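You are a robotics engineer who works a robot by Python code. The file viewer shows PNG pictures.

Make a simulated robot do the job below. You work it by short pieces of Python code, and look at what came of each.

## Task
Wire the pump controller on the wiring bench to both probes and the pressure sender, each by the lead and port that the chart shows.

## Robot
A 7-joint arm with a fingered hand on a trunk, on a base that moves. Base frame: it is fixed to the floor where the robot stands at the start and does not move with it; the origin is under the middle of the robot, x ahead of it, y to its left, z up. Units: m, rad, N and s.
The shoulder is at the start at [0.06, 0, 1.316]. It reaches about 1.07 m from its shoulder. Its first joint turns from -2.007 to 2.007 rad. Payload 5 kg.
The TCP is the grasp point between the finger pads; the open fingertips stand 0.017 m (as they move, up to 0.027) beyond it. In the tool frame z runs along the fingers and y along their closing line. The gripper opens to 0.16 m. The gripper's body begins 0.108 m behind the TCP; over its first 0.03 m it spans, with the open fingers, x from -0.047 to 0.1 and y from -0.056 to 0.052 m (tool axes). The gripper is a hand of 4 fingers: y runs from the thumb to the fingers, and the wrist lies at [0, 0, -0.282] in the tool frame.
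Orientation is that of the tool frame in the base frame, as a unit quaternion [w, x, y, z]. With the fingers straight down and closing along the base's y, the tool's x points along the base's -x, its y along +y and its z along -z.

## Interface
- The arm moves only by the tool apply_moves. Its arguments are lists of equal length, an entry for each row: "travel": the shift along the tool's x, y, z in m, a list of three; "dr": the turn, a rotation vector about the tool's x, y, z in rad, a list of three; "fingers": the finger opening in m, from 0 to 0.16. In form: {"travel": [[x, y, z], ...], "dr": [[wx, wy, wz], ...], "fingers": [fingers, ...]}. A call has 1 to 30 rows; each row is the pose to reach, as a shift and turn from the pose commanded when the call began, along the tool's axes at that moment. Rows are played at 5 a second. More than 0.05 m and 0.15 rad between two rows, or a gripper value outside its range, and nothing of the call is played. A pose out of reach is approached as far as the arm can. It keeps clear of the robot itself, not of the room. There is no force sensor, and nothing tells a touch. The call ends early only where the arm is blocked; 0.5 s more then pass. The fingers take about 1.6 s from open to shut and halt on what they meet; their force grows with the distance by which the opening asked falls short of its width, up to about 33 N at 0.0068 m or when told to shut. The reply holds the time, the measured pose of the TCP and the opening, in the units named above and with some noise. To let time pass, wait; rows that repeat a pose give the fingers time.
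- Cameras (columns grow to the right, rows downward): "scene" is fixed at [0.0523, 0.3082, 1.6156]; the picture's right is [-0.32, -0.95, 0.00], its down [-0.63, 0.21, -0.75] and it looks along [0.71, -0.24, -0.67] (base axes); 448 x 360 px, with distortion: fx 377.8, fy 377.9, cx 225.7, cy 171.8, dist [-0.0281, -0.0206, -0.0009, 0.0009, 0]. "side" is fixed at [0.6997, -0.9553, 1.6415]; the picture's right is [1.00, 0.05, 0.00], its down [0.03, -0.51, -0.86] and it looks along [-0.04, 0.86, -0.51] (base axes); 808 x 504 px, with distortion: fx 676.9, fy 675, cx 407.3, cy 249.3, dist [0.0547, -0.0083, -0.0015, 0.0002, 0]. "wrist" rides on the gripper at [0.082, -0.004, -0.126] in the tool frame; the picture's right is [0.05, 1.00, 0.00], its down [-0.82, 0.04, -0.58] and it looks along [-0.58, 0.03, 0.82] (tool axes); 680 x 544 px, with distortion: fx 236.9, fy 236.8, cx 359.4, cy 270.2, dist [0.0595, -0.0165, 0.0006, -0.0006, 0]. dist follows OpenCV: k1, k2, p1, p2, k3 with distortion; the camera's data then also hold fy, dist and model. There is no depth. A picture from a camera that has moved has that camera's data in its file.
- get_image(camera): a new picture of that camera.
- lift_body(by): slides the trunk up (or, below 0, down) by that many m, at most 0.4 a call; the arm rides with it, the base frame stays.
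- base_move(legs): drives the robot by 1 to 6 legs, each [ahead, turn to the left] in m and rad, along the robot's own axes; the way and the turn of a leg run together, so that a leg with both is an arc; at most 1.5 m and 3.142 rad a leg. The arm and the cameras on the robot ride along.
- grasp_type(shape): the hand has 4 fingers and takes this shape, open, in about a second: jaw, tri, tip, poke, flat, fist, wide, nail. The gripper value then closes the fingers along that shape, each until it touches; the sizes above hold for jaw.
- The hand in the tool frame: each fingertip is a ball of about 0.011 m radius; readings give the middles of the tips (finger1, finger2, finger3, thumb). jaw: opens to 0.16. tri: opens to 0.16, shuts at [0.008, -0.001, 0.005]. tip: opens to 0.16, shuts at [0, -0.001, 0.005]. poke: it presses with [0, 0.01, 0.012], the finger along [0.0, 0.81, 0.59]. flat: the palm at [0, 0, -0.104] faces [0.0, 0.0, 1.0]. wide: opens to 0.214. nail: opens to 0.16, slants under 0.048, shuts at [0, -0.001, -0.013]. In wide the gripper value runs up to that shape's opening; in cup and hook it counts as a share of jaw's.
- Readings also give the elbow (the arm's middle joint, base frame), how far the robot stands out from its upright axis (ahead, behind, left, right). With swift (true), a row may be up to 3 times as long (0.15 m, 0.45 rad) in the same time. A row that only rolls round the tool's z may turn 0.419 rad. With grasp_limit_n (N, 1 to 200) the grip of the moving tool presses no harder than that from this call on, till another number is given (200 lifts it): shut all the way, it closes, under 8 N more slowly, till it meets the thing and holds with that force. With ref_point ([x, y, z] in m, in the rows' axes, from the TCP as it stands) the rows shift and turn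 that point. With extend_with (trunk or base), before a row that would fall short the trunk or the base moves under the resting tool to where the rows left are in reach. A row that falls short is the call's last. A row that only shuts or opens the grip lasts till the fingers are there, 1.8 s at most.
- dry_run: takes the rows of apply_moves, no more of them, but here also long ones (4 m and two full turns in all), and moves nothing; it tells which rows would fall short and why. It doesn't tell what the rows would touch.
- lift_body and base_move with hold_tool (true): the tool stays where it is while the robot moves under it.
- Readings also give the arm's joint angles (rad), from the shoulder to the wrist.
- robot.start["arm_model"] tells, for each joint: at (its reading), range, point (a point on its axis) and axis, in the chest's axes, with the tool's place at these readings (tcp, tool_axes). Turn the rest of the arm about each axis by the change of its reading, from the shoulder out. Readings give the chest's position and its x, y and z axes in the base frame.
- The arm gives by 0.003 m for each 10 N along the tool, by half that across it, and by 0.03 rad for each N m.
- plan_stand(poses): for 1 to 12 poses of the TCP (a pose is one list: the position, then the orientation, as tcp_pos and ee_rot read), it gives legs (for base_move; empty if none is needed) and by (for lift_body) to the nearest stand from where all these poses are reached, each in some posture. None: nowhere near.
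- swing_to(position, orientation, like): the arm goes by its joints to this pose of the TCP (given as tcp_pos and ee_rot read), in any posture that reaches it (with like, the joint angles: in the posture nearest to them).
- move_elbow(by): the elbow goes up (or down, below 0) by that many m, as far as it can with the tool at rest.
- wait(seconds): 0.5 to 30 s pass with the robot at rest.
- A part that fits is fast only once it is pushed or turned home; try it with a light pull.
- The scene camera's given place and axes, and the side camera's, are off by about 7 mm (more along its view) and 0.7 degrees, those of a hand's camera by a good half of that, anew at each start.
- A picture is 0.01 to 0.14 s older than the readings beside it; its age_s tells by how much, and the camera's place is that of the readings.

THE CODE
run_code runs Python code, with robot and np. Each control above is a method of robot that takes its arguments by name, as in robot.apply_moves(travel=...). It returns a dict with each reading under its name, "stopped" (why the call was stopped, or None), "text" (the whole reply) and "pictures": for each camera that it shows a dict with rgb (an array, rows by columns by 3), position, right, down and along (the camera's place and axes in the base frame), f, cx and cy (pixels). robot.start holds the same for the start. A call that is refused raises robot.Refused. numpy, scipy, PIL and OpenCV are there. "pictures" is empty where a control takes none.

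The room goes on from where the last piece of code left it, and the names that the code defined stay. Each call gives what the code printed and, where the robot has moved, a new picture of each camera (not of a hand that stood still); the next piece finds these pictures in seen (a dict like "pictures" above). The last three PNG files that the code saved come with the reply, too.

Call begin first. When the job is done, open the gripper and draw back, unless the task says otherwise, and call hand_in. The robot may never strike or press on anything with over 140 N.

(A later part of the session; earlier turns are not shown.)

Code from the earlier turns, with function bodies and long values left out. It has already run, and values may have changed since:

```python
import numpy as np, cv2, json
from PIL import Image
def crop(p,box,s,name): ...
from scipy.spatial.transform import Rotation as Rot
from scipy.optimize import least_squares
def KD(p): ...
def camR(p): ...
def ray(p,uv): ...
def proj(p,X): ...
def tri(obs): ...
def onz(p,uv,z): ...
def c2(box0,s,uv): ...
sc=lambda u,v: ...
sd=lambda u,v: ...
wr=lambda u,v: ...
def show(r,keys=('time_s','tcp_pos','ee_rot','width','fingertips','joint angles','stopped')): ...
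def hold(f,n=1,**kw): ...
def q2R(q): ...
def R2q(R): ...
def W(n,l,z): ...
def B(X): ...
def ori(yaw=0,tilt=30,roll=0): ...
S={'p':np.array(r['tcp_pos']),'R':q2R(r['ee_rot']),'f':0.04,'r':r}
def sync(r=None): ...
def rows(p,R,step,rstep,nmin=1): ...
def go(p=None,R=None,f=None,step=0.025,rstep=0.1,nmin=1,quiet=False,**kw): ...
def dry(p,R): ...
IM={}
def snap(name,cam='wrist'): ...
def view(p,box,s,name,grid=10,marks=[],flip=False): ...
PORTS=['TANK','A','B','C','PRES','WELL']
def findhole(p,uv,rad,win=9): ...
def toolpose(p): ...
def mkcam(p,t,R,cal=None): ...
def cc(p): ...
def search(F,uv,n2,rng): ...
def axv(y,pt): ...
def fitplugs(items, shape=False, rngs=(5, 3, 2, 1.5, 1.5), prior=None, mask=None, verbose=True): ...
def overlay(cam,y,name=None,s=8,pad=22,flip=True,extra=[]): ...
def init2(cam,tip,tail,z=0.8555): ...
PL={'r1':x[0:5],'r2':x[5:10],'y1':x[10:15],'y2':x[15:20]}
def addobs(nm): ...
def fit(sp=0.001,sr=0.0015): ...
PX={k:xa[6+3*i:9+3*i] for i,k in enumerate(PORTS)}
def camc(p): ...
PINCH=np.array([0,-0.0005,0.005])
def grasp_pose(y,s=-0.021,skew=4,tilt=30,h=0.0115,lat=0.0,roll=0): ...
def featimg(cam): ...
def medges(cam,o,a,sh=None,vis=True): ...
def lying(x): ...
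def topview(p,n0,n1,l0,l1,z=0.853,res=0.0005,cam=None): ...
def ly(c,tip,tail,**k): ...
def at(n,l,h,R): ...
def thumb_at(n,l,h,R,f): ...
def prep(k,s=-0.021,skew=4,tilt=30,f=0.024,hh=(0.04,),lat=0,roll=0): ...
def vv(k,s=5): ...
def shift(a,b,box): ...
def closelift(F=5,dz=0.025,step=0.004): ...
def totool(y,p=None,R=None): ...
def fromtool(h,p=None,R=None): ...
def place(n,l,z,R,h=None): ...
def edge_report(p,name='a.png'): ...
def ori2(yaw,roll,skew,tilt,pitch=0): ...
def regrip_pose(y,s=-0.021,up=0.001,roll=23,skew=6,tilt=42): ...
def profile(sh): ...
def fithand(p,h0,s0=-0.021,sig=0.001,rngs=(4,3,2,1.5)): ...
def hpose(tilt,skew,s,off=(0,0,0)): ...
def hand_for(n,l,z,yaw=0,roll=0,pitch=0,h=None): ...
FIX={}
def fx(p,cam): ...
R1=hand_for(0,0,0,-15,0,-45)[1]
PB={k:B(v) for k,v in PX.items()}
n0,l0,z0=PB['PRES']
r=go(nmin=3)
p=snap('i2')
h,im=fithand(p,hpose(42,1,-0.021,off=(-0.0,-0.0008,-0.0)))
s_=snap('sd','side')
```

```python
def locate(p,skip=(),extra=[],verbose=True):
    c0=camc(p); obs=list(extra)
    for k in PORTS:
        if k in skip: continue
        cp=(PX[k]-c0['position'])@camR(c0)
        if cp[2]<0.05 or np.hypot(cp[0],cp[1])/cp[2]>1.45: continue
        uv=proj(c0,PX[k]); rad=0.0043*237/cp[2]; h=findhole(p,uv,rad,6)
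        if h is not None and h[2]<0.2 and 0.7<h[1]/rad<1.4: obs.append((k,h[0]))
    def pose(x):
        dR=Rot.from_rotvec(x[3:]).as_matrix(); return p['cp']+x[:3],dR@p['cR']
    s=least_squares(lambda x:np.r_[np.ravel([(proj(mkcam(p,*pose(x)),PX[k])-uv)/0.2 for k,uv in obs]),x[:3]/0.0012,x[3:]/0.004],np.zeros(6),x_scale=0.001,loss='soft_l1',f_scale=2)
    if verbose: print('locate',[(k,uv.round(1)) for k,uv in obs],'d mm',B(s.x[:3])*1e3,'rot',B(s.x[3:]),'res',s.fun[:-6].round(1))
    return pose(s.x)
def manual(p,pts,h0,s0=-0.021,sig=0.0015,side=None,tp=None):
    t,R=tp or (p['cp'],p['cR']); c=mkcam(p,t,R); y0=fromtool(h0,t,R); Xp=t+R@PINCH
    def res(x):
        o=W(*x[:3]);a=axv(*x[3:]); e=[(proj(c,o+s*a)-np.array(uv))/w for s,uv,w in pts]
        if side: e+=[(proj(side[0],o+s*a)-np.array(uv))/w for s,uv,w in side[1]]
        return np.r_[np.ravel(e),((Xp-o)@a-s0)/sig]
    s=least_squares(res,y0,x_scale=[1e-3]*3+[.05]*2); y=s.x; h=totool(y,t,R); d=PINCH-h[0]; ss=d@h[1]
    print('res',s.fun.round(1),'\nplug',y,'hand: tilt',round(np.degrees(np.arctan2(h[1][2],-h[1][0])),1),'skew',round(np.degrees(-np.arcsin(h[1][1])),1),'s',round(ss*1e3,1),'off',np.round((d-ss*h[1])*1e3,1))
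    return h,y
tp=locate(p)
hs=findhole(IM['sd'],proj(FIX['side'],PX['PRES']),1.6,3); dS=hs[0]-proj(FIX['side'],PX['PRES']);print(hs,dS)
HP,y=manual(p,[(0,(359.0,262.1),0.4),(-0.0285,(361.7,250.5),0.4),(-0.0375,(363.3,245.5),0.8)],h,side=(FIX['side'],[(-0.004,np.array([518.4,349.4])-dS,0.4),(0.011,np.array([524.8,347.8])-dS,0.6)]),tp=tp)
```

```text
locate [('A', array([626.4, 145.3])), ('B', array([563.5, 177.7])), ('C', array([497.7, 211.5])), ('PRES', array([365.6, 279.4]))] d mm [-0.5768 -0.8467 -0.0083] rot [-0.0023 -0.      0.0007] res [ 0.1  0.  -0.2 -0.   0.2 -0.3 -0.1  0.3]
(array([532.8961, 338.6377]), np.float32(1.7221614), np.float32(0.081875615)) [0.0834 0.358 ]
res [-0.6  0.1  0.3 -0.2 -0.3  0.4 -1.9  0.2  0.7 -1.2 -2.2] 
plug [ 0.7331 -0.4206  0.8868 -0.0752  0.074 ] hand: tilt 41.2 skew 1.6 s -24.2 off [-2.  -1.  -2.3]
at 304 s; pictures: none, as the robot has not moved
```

```python
ERR={'dp':np.zeros(3),'dR':np.eye(3)}
def seterr(p,tp): ERR['dp']=tp[0]-p['cp'];ERR['dR']=tp[1]@p['cR'].T
def gplug(port,dn,dl=0,dz=0,yaw=0,roll=30,pitch=0,**kw):
    n0,l0,z0=PB[port]; pp,RR=hand_for(n0+dn,l0+dl,z0+dz,yaw,roll,pitch)
    return go(pp-ERR['dp'],ERR['dR'].T@RR,**kw)
seterr(p,tp)
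gplug('PRES',-0.018,0,-0.012,step=0.004,rstep=0.03); go(nmin=2,quiet=True); p=snap('i3'); tp=locate(p); seterr(p,tp)
gplug('PRES',-0.016,0,0,step=0.004); go(nmin=2,quiet=True); p=snap('i4'); tp=locate(p,skip=('PRES',))
def marks(p,tp,port,h=None):
    h=HP if h is None else h
    c=mkcam(p,*tp); o=tp[0]+tp[1]@h[0]; a=tp[1]@h[1]
    return [proj(c,PX[port])]+[proj(c,o+s*a) for s in (0.011,0,-0.0285,-0.0375)]
print(marks(p,tp,'PRES'))
Image.fromarray(np.hstack([view(IM['i3'],(330,230,390,290),14,None,flip=True,grid=5),view(p,(330,230,390,290),14,None,flip=True,grid=5,marks=marks(p,tp,'PRES'))])).save('a.png')
s_=snap('sd','side');view(s_,(480,310,570,380),10,'b.png',grid=10)
```

```text
t 305.4 tcpB [ 0.7152 -0.4244  0.8933] err mm [-0.  -1.8  0.2] rot err [-0.002  0.001 -0.   ] w 0.0094 q [1.161, 1.463, 0.92, 1.632, -0.363, 0.136, -2.136]
locate [('A', array([612.7, 153.8])), ('B', array([556.6, 182.4])), ('C', array([495.5, 213.3])), ('PRES', array([363.9, 280.1]))] d mm [-0.5759 -0.6704  0.2316] rot [-0.002  -0.0002 -0.0022] res [-0.1  0.2 -0.2 -0.2  0.6 -0.2 -0.3  0.3]
t 306.9 tcpB [ 0.7177 -0.4234  0.9046] err mm [ 0.4 -0.7 -0.2] rot err [-0.001  0.001 -0.005] w 0.0094 q [1.159, 1.44, 0.923, 1.642, -0.358, 0.141, -2.124]
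locate [('A', array([608. , 143.4])), ('B', array([551.5, 171.6])), ('C', array([490.2, 202.1]))] d mm [ 0.5455  0.0075 -0.7316] rot [-0.0015  0.0003 -0.0033] res [-0.1  0.2 -0.1 -0.2  0.1 -0. ]
[array([357.3718, 268.2859]), array([357.8086, 265.733 ]), array([358.753 , 262.1256]), array([361.8158, 250.4227]), array([363.0286, 245.787 ])]
at 307 s; pictures: scene, wrist, side, a.png, b.png
```

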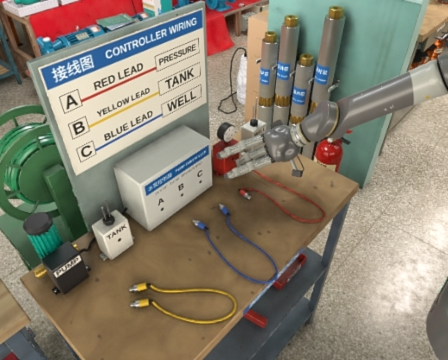

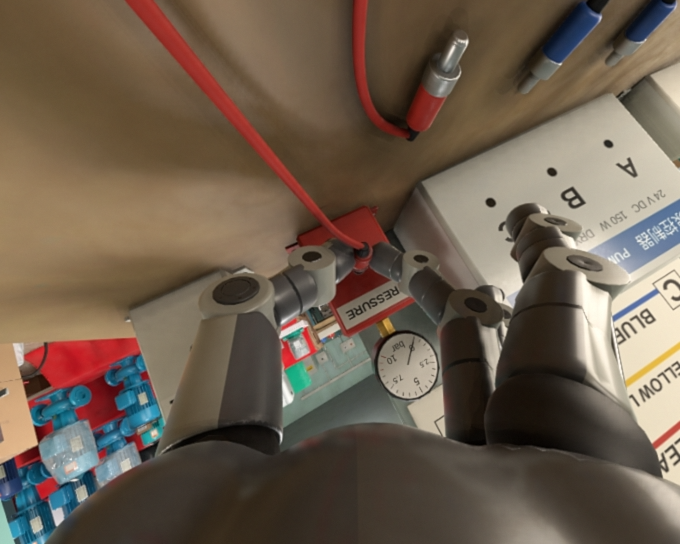

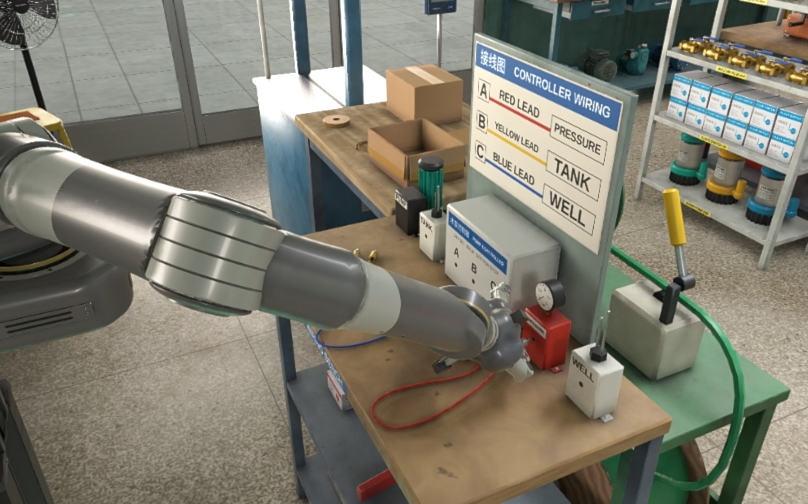

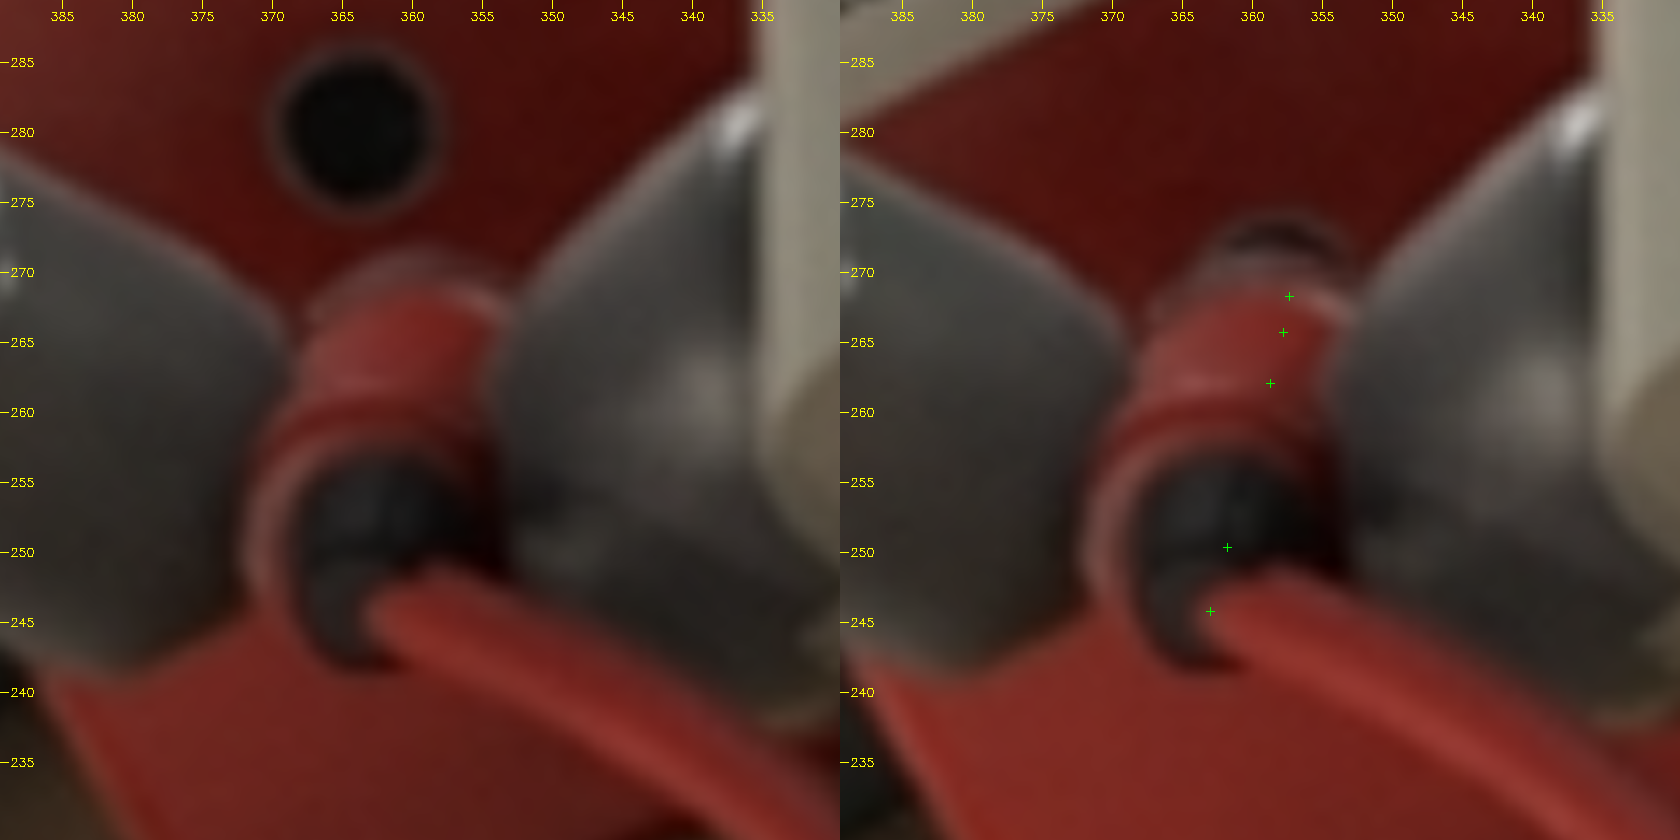

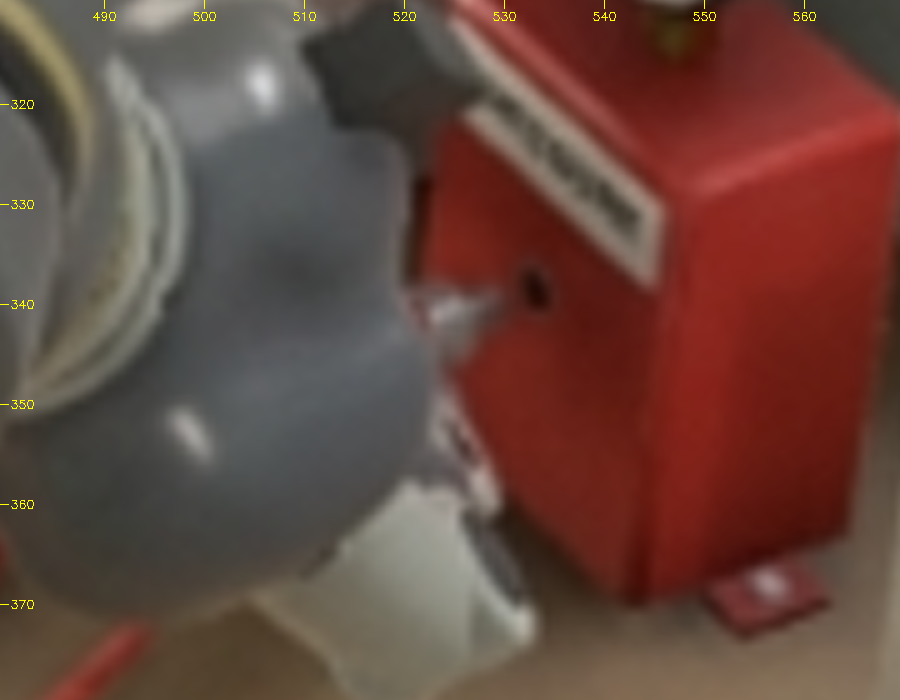

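```python
def pushseq(port,dns,dl=0,dz=0,roll=30,stop_lag=0.004,ref=None,**kw):
    ims=[]
    for dn in dns:
        r=gplug(port,dn,dl,dz,roll=roll,quiet=True,step=0.002,**kw); p=snap('push'); IM.setdefault('seq',[]).append(p)
        tp=locate2(p,port); y=fromtool(HP,*tp); d=(y[:3]-PB[port])*1e3
        sh=shift(ref,p,(350,240,373,262)) if ref is not None else None
        print('cmd',round(dn*1e3,1),'shoulder mm',d.round(1),'ang',np.degrees(y[3:]).round(1),'meas err',(B(np.array(r['tcp_pos'])-S['p'])*1e3).round(1),'w',r['width'],'inhand px',None if sh is None else sh.round(1))
        ims.append(view(p,(335,232,385,287),6,None,flip=True,grid=0))
        if dn-d[0]*1e-3>stop_lag: break
    return ims
def locate2(p,port):
    c0=camc(p); obs=[]
    for k in PORTS:
        if k==port or k in OCC: continue
        cp=(PX[k]-c0['position'])@camR(c0)
        if cp[2]<0.05 or np.hypot(cp[0],cp[1])/cp[2]>1.45: continue
        uv=proj(c0,PX[k]); rad=0.0043*237/cp[2]; h=findhole(p,uv,rad,8)
        if h is not None and h[2]<0.2 and 0.7<h[1]/rad<1.4: obs.append((k,h[0]))
    def pose(x): return p['cp']+ERR['dp']+x[:3],Rot.from_rotvec(x[3:]).as_matrix()@ERR['dR']@p['cR']
    s=least_squares(lambda x:np.r_[np.ravel([(proj(mkcam(p,*pose(x)),PX[k])-uv)/0.15 for k,uv in obs]),B(x[:3])/[0.004,0.001,0.001],x[3:]/0.004],np.zeros(6),x_scale=0.001)
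    return pose(s.x)
OCC=set()
ims=pushseq('PRES',[-0.013,-0.010,-0.007,-0.004],dl=0.0002,dz=0.0008,ref=IM['i4'],stop_lag=0.002)
Image.fromarray(np.hstack(ims)).save('a.png')
s_=snap('sd','side');view(s_,(480,310,570,380),10,'b.png',grid=10)
```

```text
cmd -13.0 shoulder mm [-12.4   0.7   0.4] ang [-0.1 -0. ] meas err [-0.1 -0.1  0.2] w 0.0094 inhand px [0.1 0. ]
cmd -10.0 shoulder mm [-8.5  0.9  0.4] ang [ 0. -0.] meas err [-0.4 -0.3 -0.6] w 0.0094 inhand px [-0.  -0.1]
cmd -7.0 shoulder mm [-6.6  0.7  0.1] ang [-0. -0.] meas err [-1.2 -0.6 -0.5] w 0.0094 inhand px [0.2 0.3]
cmd -4.0 shoulder mm [-4.5  0.1  0.5] ang [-0.1 -0. ] meas err [-1.2 -1.2  0.4] w 0.0094 inhand px [-0.   0.5]
at 310 s; pictures: scene, wrist, side, a.png, b.png
```

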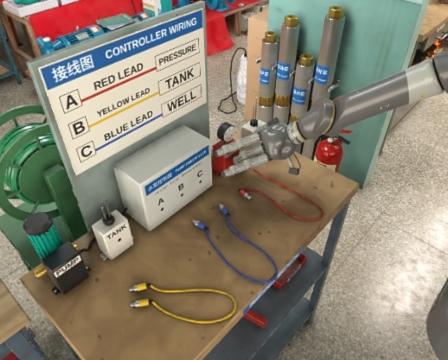

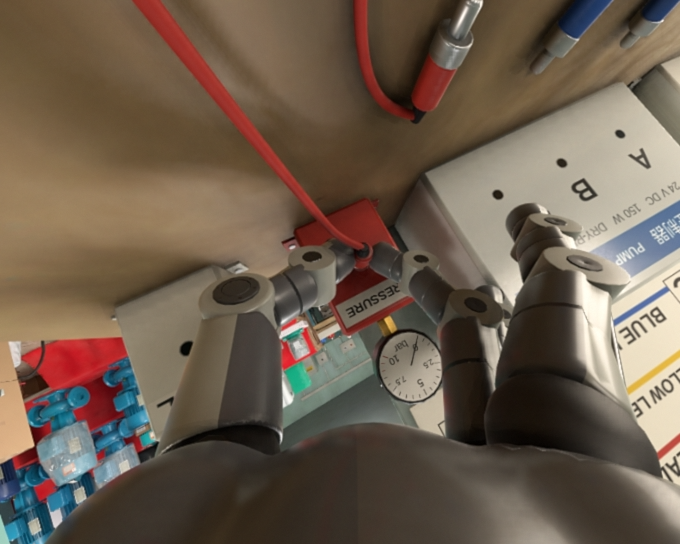

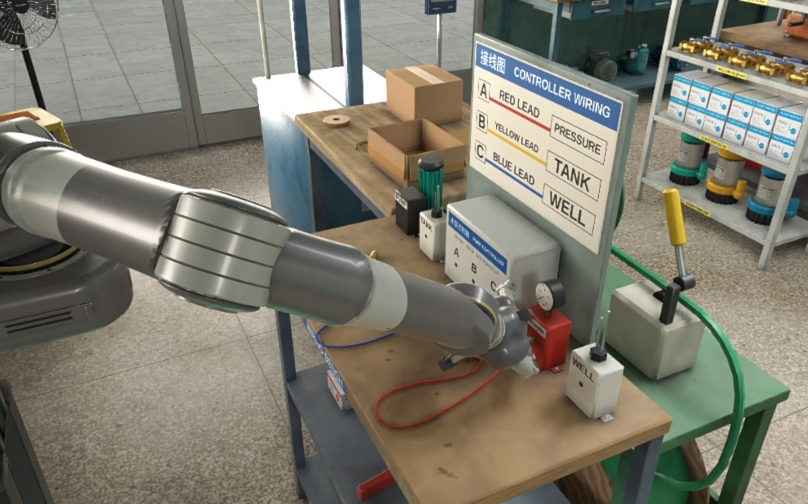

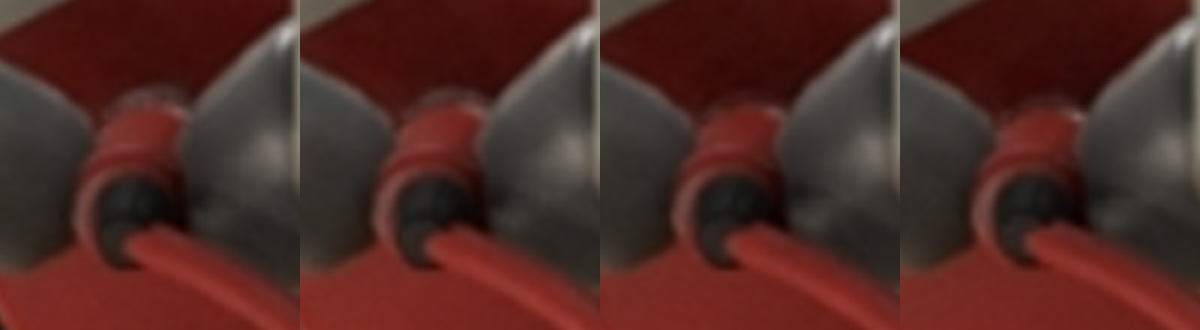

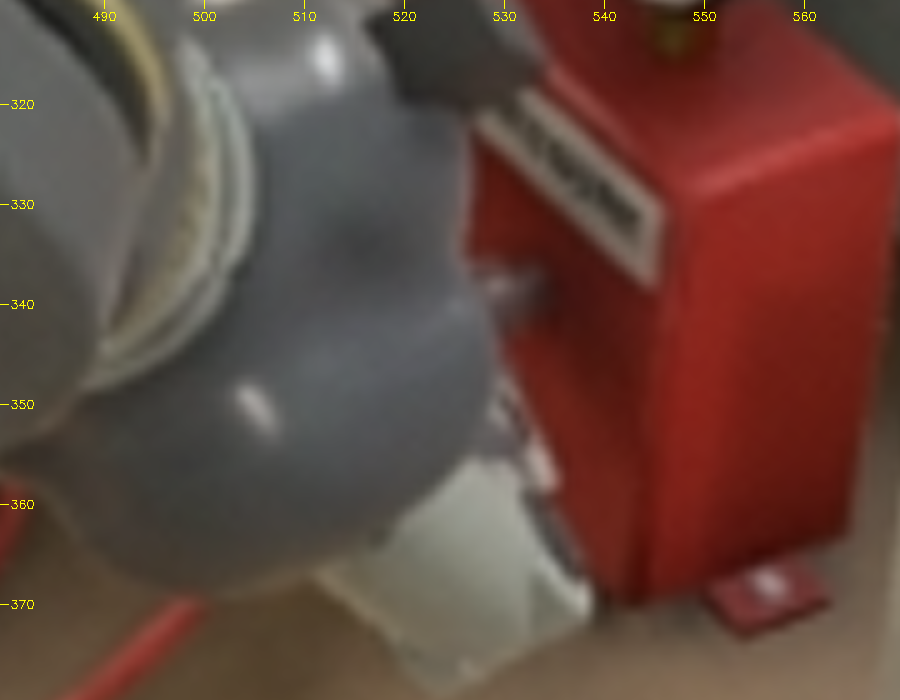

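```python
ims=pushseq('PRES',[-0.002,0.0,0.002,0.004,0.006],dl=0.0002,dz=0.0006,ref=IM['i4'],stop_lag=0.0045)
Image.fromarray(np.hstack(ims)).save('a.png')
s_=snap('sd','side');view(s_,(480,310,570,380),10,'b.png',grid=10); print(S['r']['fingertips'])
```

```text
cmd -2.0 shoulder mm [-3.1  0.2  0.1] ang [-0.1 -0. ] meas err [-1.3  0.2 -0.2] w 0.0094 inhand px [0.1 0.3]
cmd 0.0 shoulder mm [-2.5  0.3 -0. ] ang [-0.1 -0. ] meas err [-2.6  0.4 -0.3] w 0.0101 inhand px [-0.   0.1]
cmd 2.0 shoulder mm [-1.6  0.3 -0.3] ang [-0. -0.] meas err [-3.7 -0.1 -1.1] w 0.0102 inhand px [-0.2  0. ]
cmd 4.0 shoulder mm [-0.5  0.1  0.4] ang [-0. -0.] meas err [-4.6 -0.5  0.2] w 0.0099 inhand px [0.  0.4]
[[0.0296, 0.0943, 0.0037], [-0.0001, 0.0147, 0.0062], [-0.0297, 0.0951, 0.0041], [-0.0001, -0.0152, 0.0032]]
at 313 s; pictures: scene, wrist, side, a.png, b.png
```

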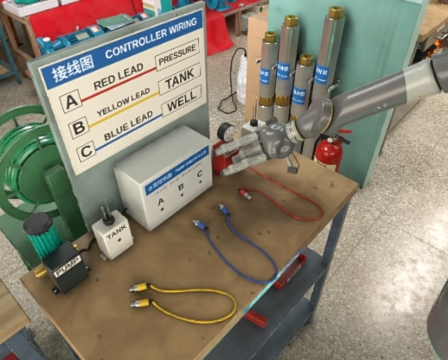

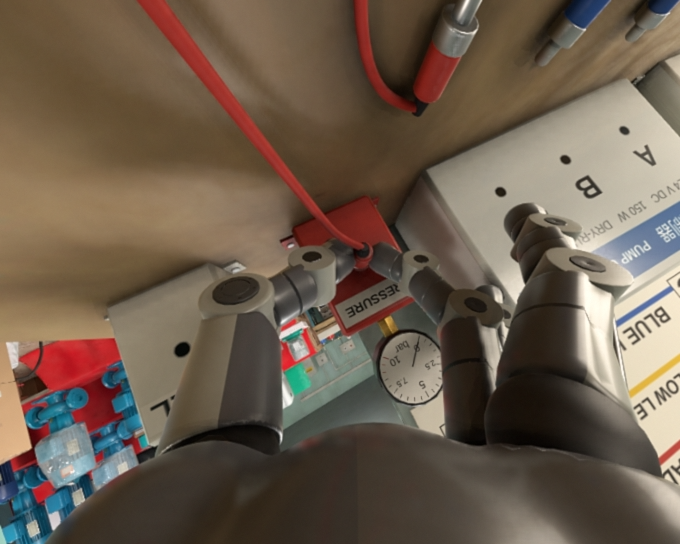

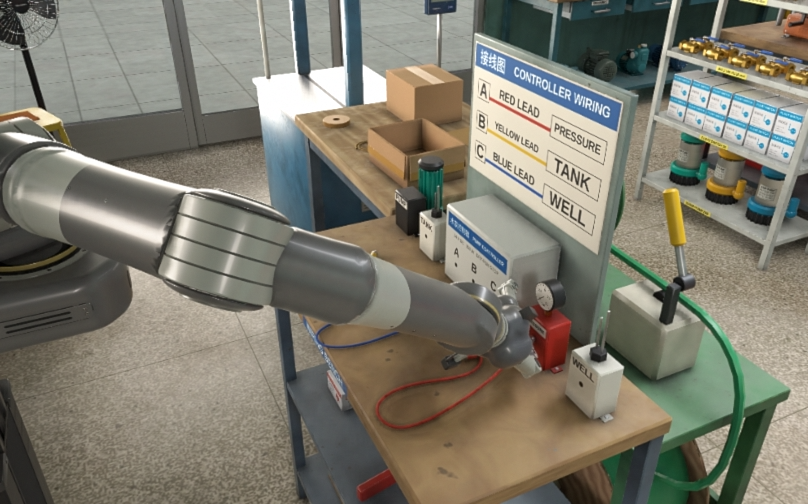

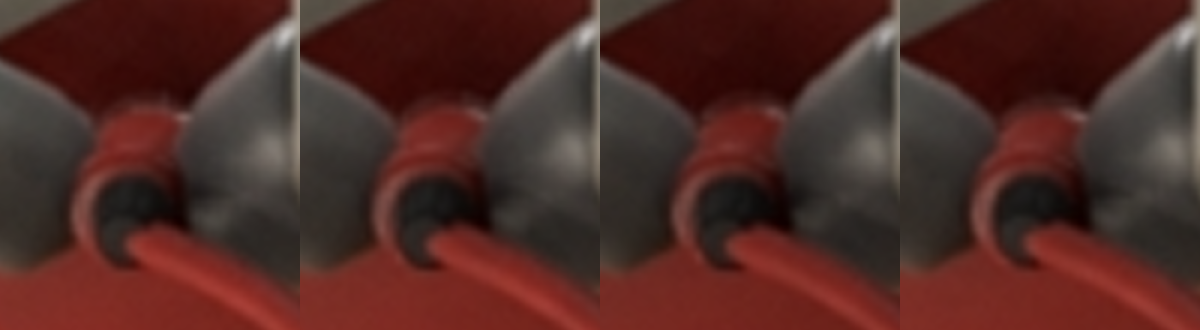

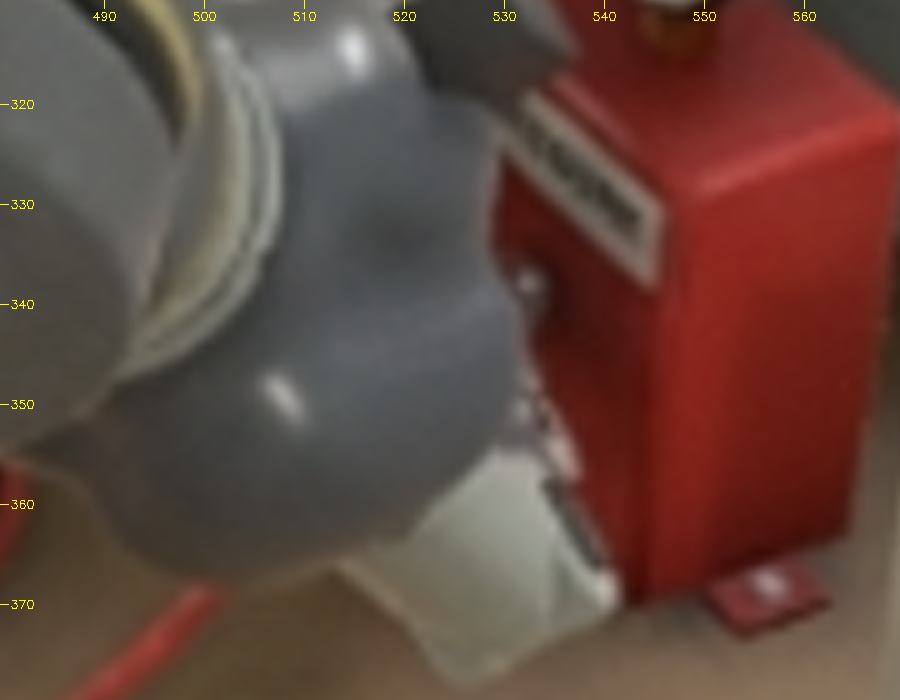

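```python
ims=pushseq('PRES',[0.006,0.008,0.004,0.0,-0.002,-0.004],dl=0.0002,dz=0.0006,ref=IM['i4'],stop_lag=0.009)
Image.fromarray(np.hstack(ims)).save('a.png')
```

```text
cmd 6.0 shoulder mm [ 2.3 -0.   0. ] ang [-0. -0.] meas err [-3.8 -0.6 -0.3] w 0.01 inhand px [-0.   0.4]
cmd 8.0 shoulder mm [ 3.5  0.2 -0.3] ang [ 0. -0.] meas err [-4.  -1.7 -0.5] w 0.01 inhand px [ 0.  -0.1]
cmd 4.0 shoulder mm [ 3.   0.3 -0.3] ang [-0. -0.] meas err [-0.5 -1.6 -0.5] w 0.01 inhand px [-0.1  0. ]
cmd 0.0 shoulder mm [ 2.6  0.3 -0.2] ang [-0. -0.] meas err [ 1.9 -0.5 -0.4] w 0.0099 inhand px [-0.2  0.1]
cmd -2.0 shoulder mm [ 2.2  0.5 -0.2] ang [-0.1 -0. ] meas err [ 3.6 -0.4 -0.4] w 0.0098 inhand px [-0.1  0.1]
cmd -4.0 shoulder mm [ 1.1  0.3 -0.2] ang [-0.1 -0. ] meas err [ 4.2 -0.3 -0.4] w 0.0098 inhand px [-0.3  0.2]
at 316 s; pictures: scene, wrist, side, a.png
```

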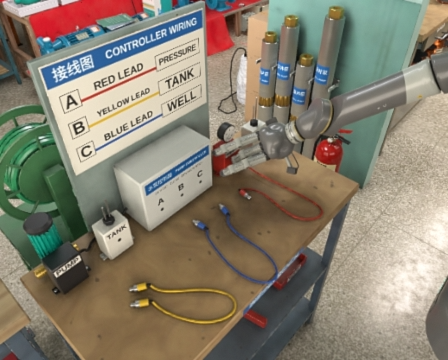

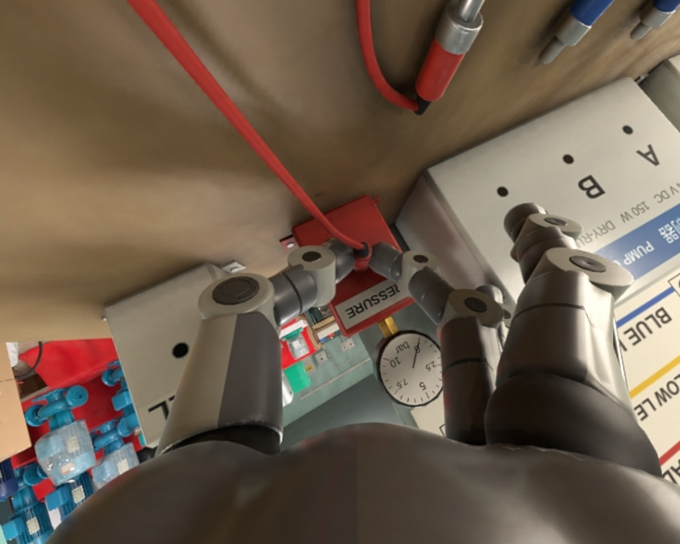

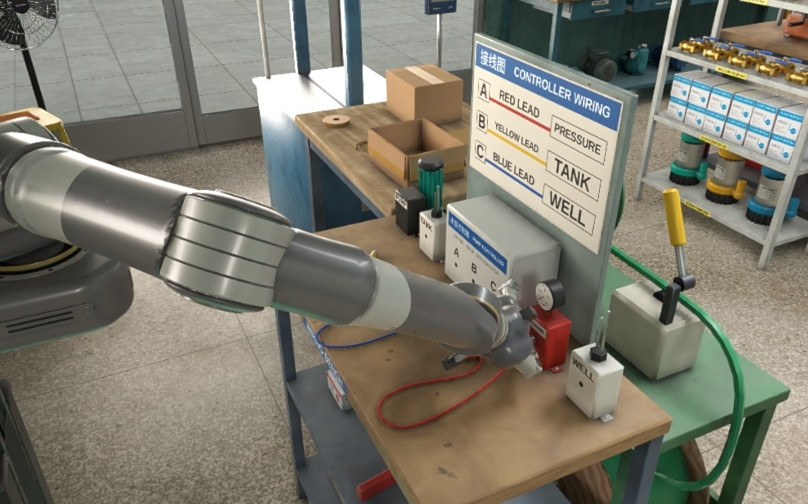

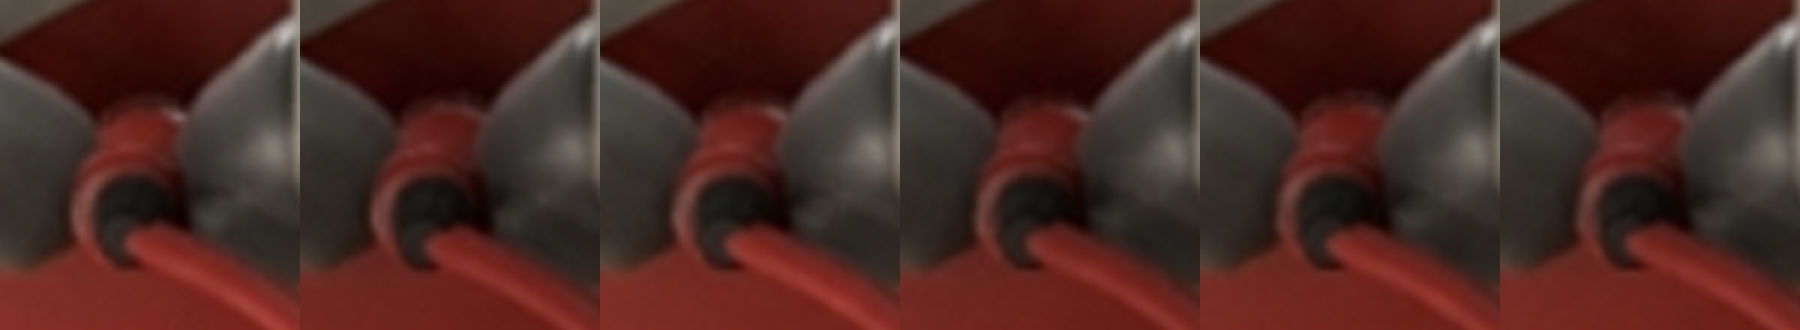

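```python
ims=pushseq('PRES',[0.002,0.006,0.008,0.010,0.012,0.005,0.0035],dl=0.0002,dz=0.0004,ref=IM['i4'],stop_lag=0.011)
Image.fromarray(np.hstack(ims)).save('a.png'); print(S['r']['fingertips'])
```

```text
cmd 2.0 shoulder mm [ 1.5  0.3 -0.5] ang [-0. -0.] meas err [-1.3 -0.4 -0.5] w 0.0099 inhand px [-0.3 -0. ]
cmd 6.0 shoulder mm [ 2.5  0.3 -0.5] ang [ 0.1 -0. ] meas err [-3.6 -0.5 -0.8] w 0.01 inhand px [-0.2 -0.3]
cmd 8.0 shoulder mm [ 3.6  0.5 -0.8] ang [ 0.1 -0. ] meas err [-4.6 -0.8 -0.2] w 0.0102 inhand px [ 0.1 -0.6]
cmd 10.0 shoulder mm [ 3.7  0.5 -0.9] ang [ 0.1 -0. ] meas err [-6.4 -0.7 -0.2] w 0.0102 inhand px [ 0.1 -0.7]
cmd 12.0 shoulder mm [ 4.1  0.6 -1.2] ang [ 0.2 -0. ] meas err [-8.1 -0.6 -0.4] w 0.0104 inhand px [ 0.4 -0.8]
cmd 5.0 shoulder mm [ 3.3  0.4 -0.8] ang [ 0.1 -0. ] meas err [-1.9 -0.9 -0.2] w 0.0097 inhand px [ 0.5 -0.7]
cmd 3.5 shoulder mm [ 3.2  0.4 -0.6] ang [ 0.1 -0. ] meas err [-0.6 -0.9 -0. ] w 0.0097 inhand px [ 0.3 -0.8]
[[0.0296, 0.0943, 0.0037], [0.0006, 0.0151, 0.0062], [-0.0297, 0.0951, 0.0041], [0.0, -0.0153, 0.0024]]
at 320 s; pictures: scene, wrist, side
```

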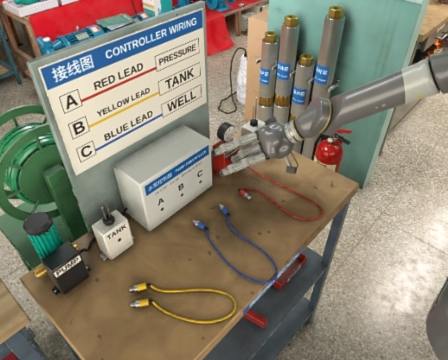

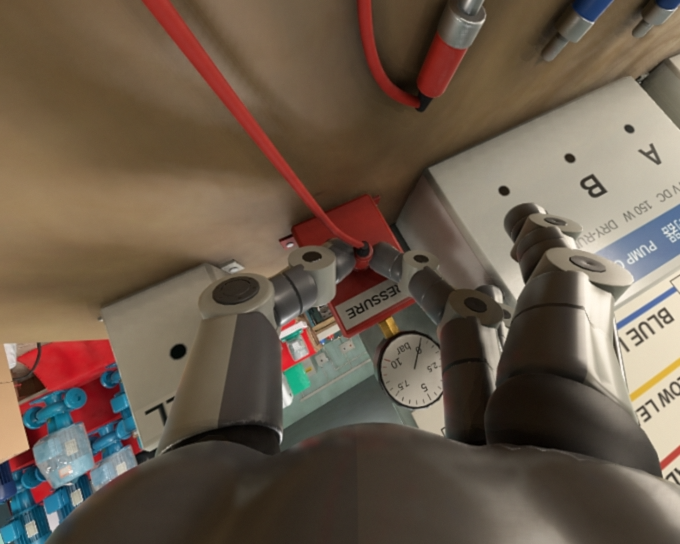

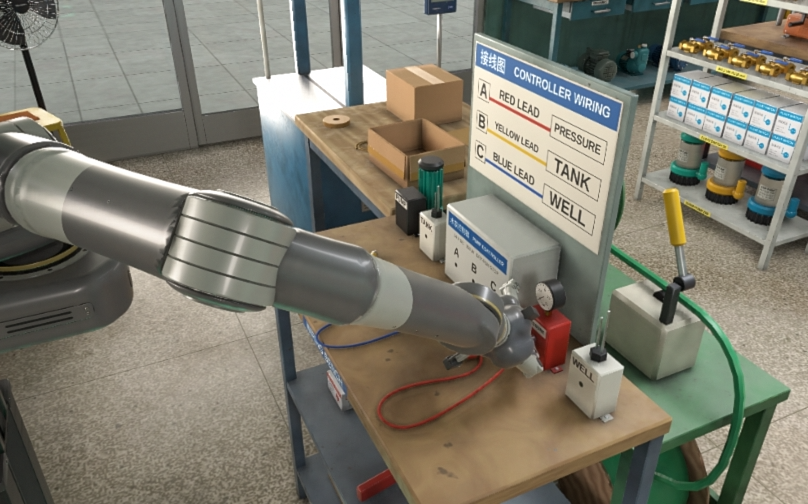

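```python
r=go(f=0.026,nmin=4); print(r['fingertips'])
go(S['p']+W(-0.02,0,0.035),step=0.006)
go(W(0.70,-0.42,1.00),ori(0,8),step=0.012,rstep=0.08); p=snap('v1')
c=mkcam(p,*locate(p,skip=('PRES',)))
y0=np.array([*PB['PRES'],0,0]); y=fitplugs([([c],y0)],prior=lambda x:np.repeat((x[1:3]-y0[1:3])/0.0005,3),rngs=(3,2,1.5));print((y[:3]-y0[:3])*1e3,np.degrees(y[3:]))
overlay(c,y,'a.png')
s_=snap('sd','side');view(s_,(480,310,570,380),10,'b.png',grid=10,marks=[proj(FIX['side'],PX['PRES']+W(s,0,0))+dS for s in (0,-0.0085,-0.0285,-0.0375)])
Image.fromarray(topview(p,0.44,0.78,-0.62,-0.05,res=0.0004)).save('c.png')
```

```text
t 322.1 tcpB [ 0.737  -0.4241  0.9039] err mm [ 0.2 -1.6 -1.3] rot err [-0.003  0.    -0.002] w 0.0257 q [1.119, 1.454, 0.93, 1.574, -0.372, 0.18, -2.115]
[[0.0308, 0.1255, -0.0148], [-0.0004, 0.0246, 0.0057], [-0.0305, 0.1241, -0.0139], [0.0005, -0.0254, 0.0042]]
t 324.0 tcpB [ 0.7158 -0.4233  0.9399] err mm [-0.9 -0.8 -0.3] rot err [-0.002  0.001 -0.003] w 0.0257 q [1.169, 1.363, 0.941, 1.686, -0.358, 0.161, -2.077]
t 326.3 tcpB [ 0.6997 -0.4208  1.0004] err mm [-0.3 -0.8  0.4] rot err [-0.002  0.002 -0.006] w 0.0257 q [0.414, 0.876, 0.284, 1.463, -0.501, 0.822, -1.827]
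locate [('B', array([542.6, 249.5])), ('C', array([479.1, 247. ])), ('WELL', array([240.7, 236.1]))] d mm [ 0.1996 -0.7643  0.6595] rot [-0.0028 -0.0007 -0.0047] res [-0.5  0.1  0.7  0.  -0.2 -0. ]
median res px 0.19 n 131
[0.7365 0.0284 0.0108] [-0.6655  1.9242]
at 326 s; pictures: scene, wrist, side, a.png, b.png, c.png
```

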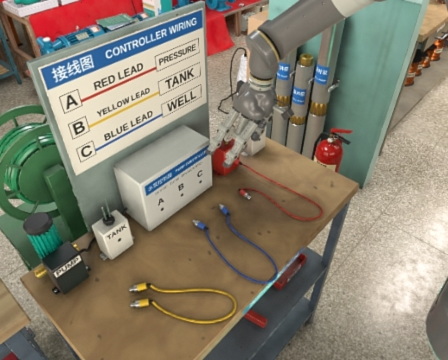

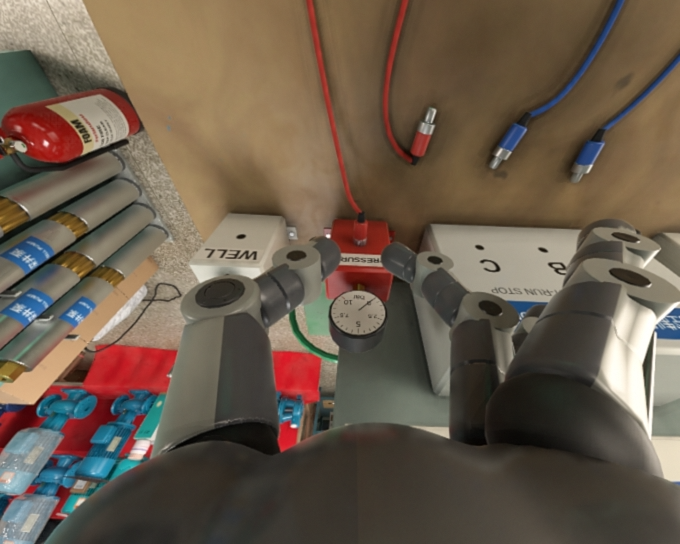

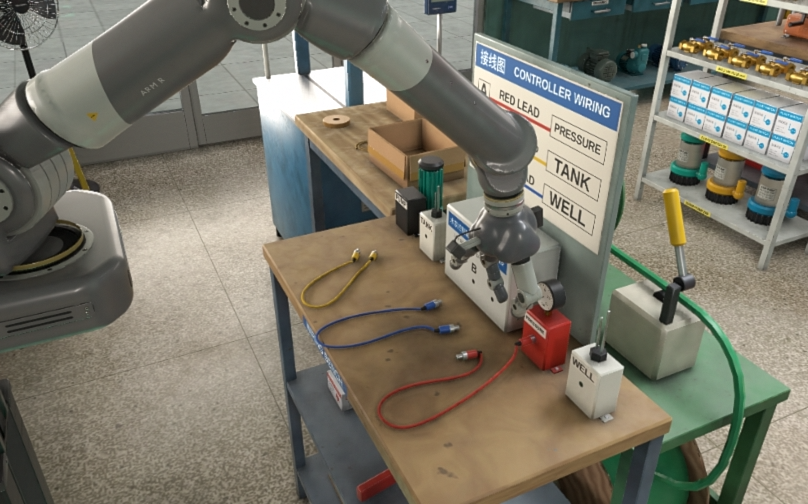

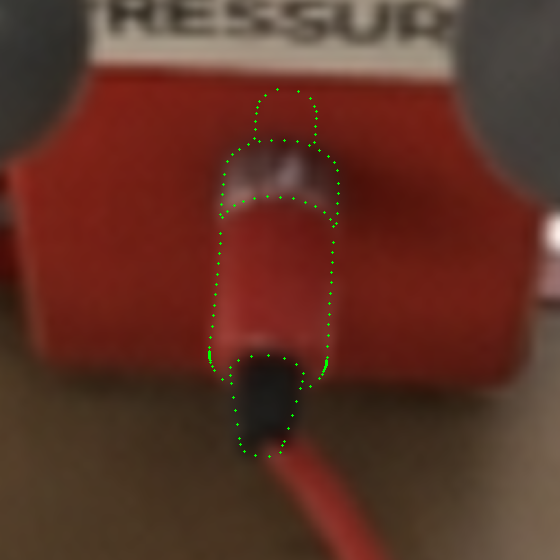

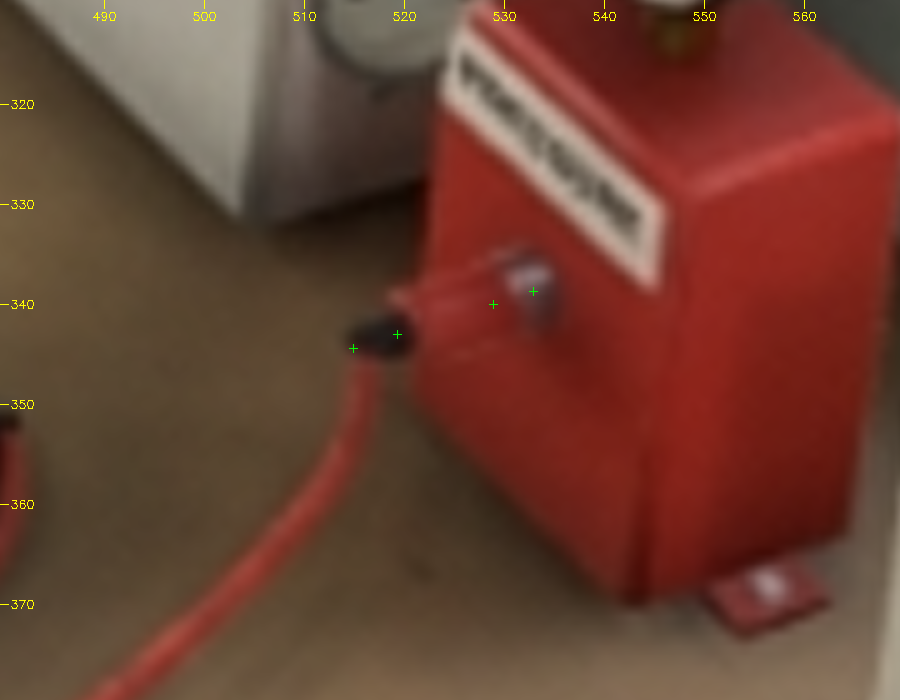

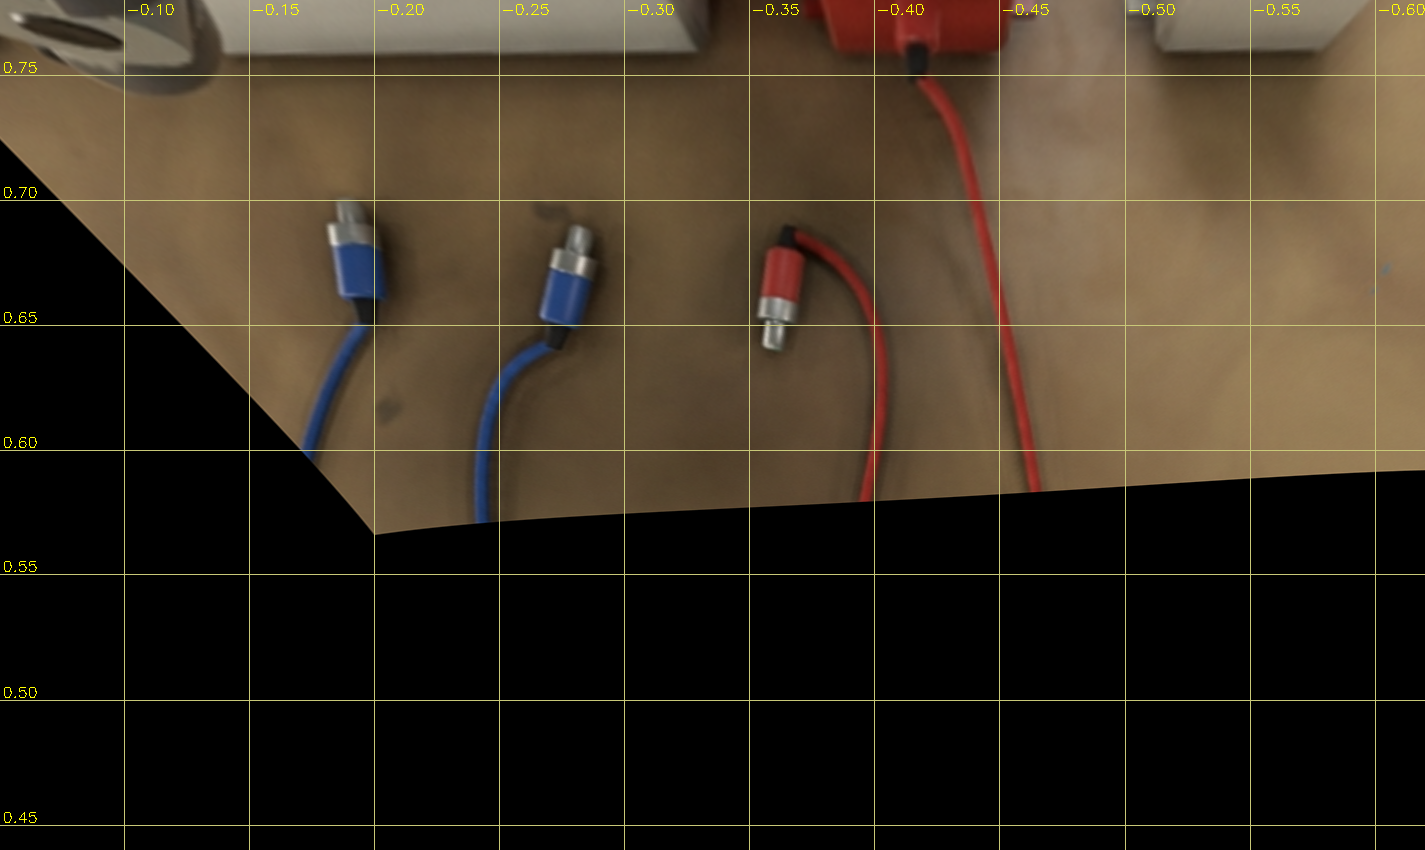

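```python
OCC={'PRES'}
c=camc(IM['v1'])
PL['r2']=ly(c,(432,108),(415,164));PL['b2']=ly(c,(493,170),(528,114));PL['b1']=ly(c,(574,183),(603,129));print(PL['r2'],PL['b2'],PL['b1'])
y=PL['r2'];a=B(axv(y[3],0));Rs=ori(np.degrees(y[3])-180 if y[3]>0 else np.degrees(y[3])+180,12,2)
st=y[:3]-0.052*a
go(at(st[0],st[1],0.075,Rs),Rs,f=0.007,step=0.012)
go(at(st[0],st[1],0.0155,Rs),Rs,step=0.008); snap('k0')
en=st+0.075*a
go(at(en[0],en[1],0.0155,Rs),Rs,step=0.005); snap('k1')
go(at(en[0]+0.005,en[1],0.07,Rs),Rs,step=0.01); robot.wait(seconds=1); snap('k2')
Image.fromarray(np.hstack([view(IM[k],(260,110,460,300),3,None,flip=True,grid=20) for k in('k0','k1','k2')])).save('a.png')
```

```text
len 0.04782179413476399
median res px 0.113 n 129
len 0.049753267681979595
median res px 0.153 n 144
len 0.05085429374411566
median res px 0.12 n 141
[ 0.6504 -0.361   0.8569  2.9913 -0.0012] [ 0.6772 -0.2821  0.8569 -0.2316 -0.0001] [ 0.6874 -0.1945  0.857   0.1522  0.0022]
t 328.5 tcpB [ 0.7013 -0.3702  0.9289] err mm [ 0.4 -1.9 -1. ] rot err [-0.003 -0.004  0.001] w 0.0076 q [0.302, 0.942, 0.216, 1.56, -0.433, 0.527, -1.499]
t 330.5 tcpB [ 0.6998 -0.3699  0.8707] err mm [-1.  -1.5  0.3] rot err [-0.003 -0.004  0.001] w 0.0076 q [0.284, 1.058, 0.192, 1.513, -0.435, 0.445, -1.463]
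t 333.9 tcpB [ 0.6266 -0.3586  0.8706] err mm [-0.  -1.4  0.2] rot err [-0.001 -0.006  0.001] w 0.0071 q [0.267, 0.942, 0.143, 1.794, -0.408, 0.239, -1.351]
t 335.7 tcpB [ 0.6316 -0.3596  0.9245] err mm [-0.1 -2.5 -0.4] rot err [-0.    -0.003  0.002] w 0.0092 q [0.302, 0.836, 0.192, 1.819, -0.422, 0.346, -1.395]
at 337 s; pictures: scene, wrist, side, a.png
```

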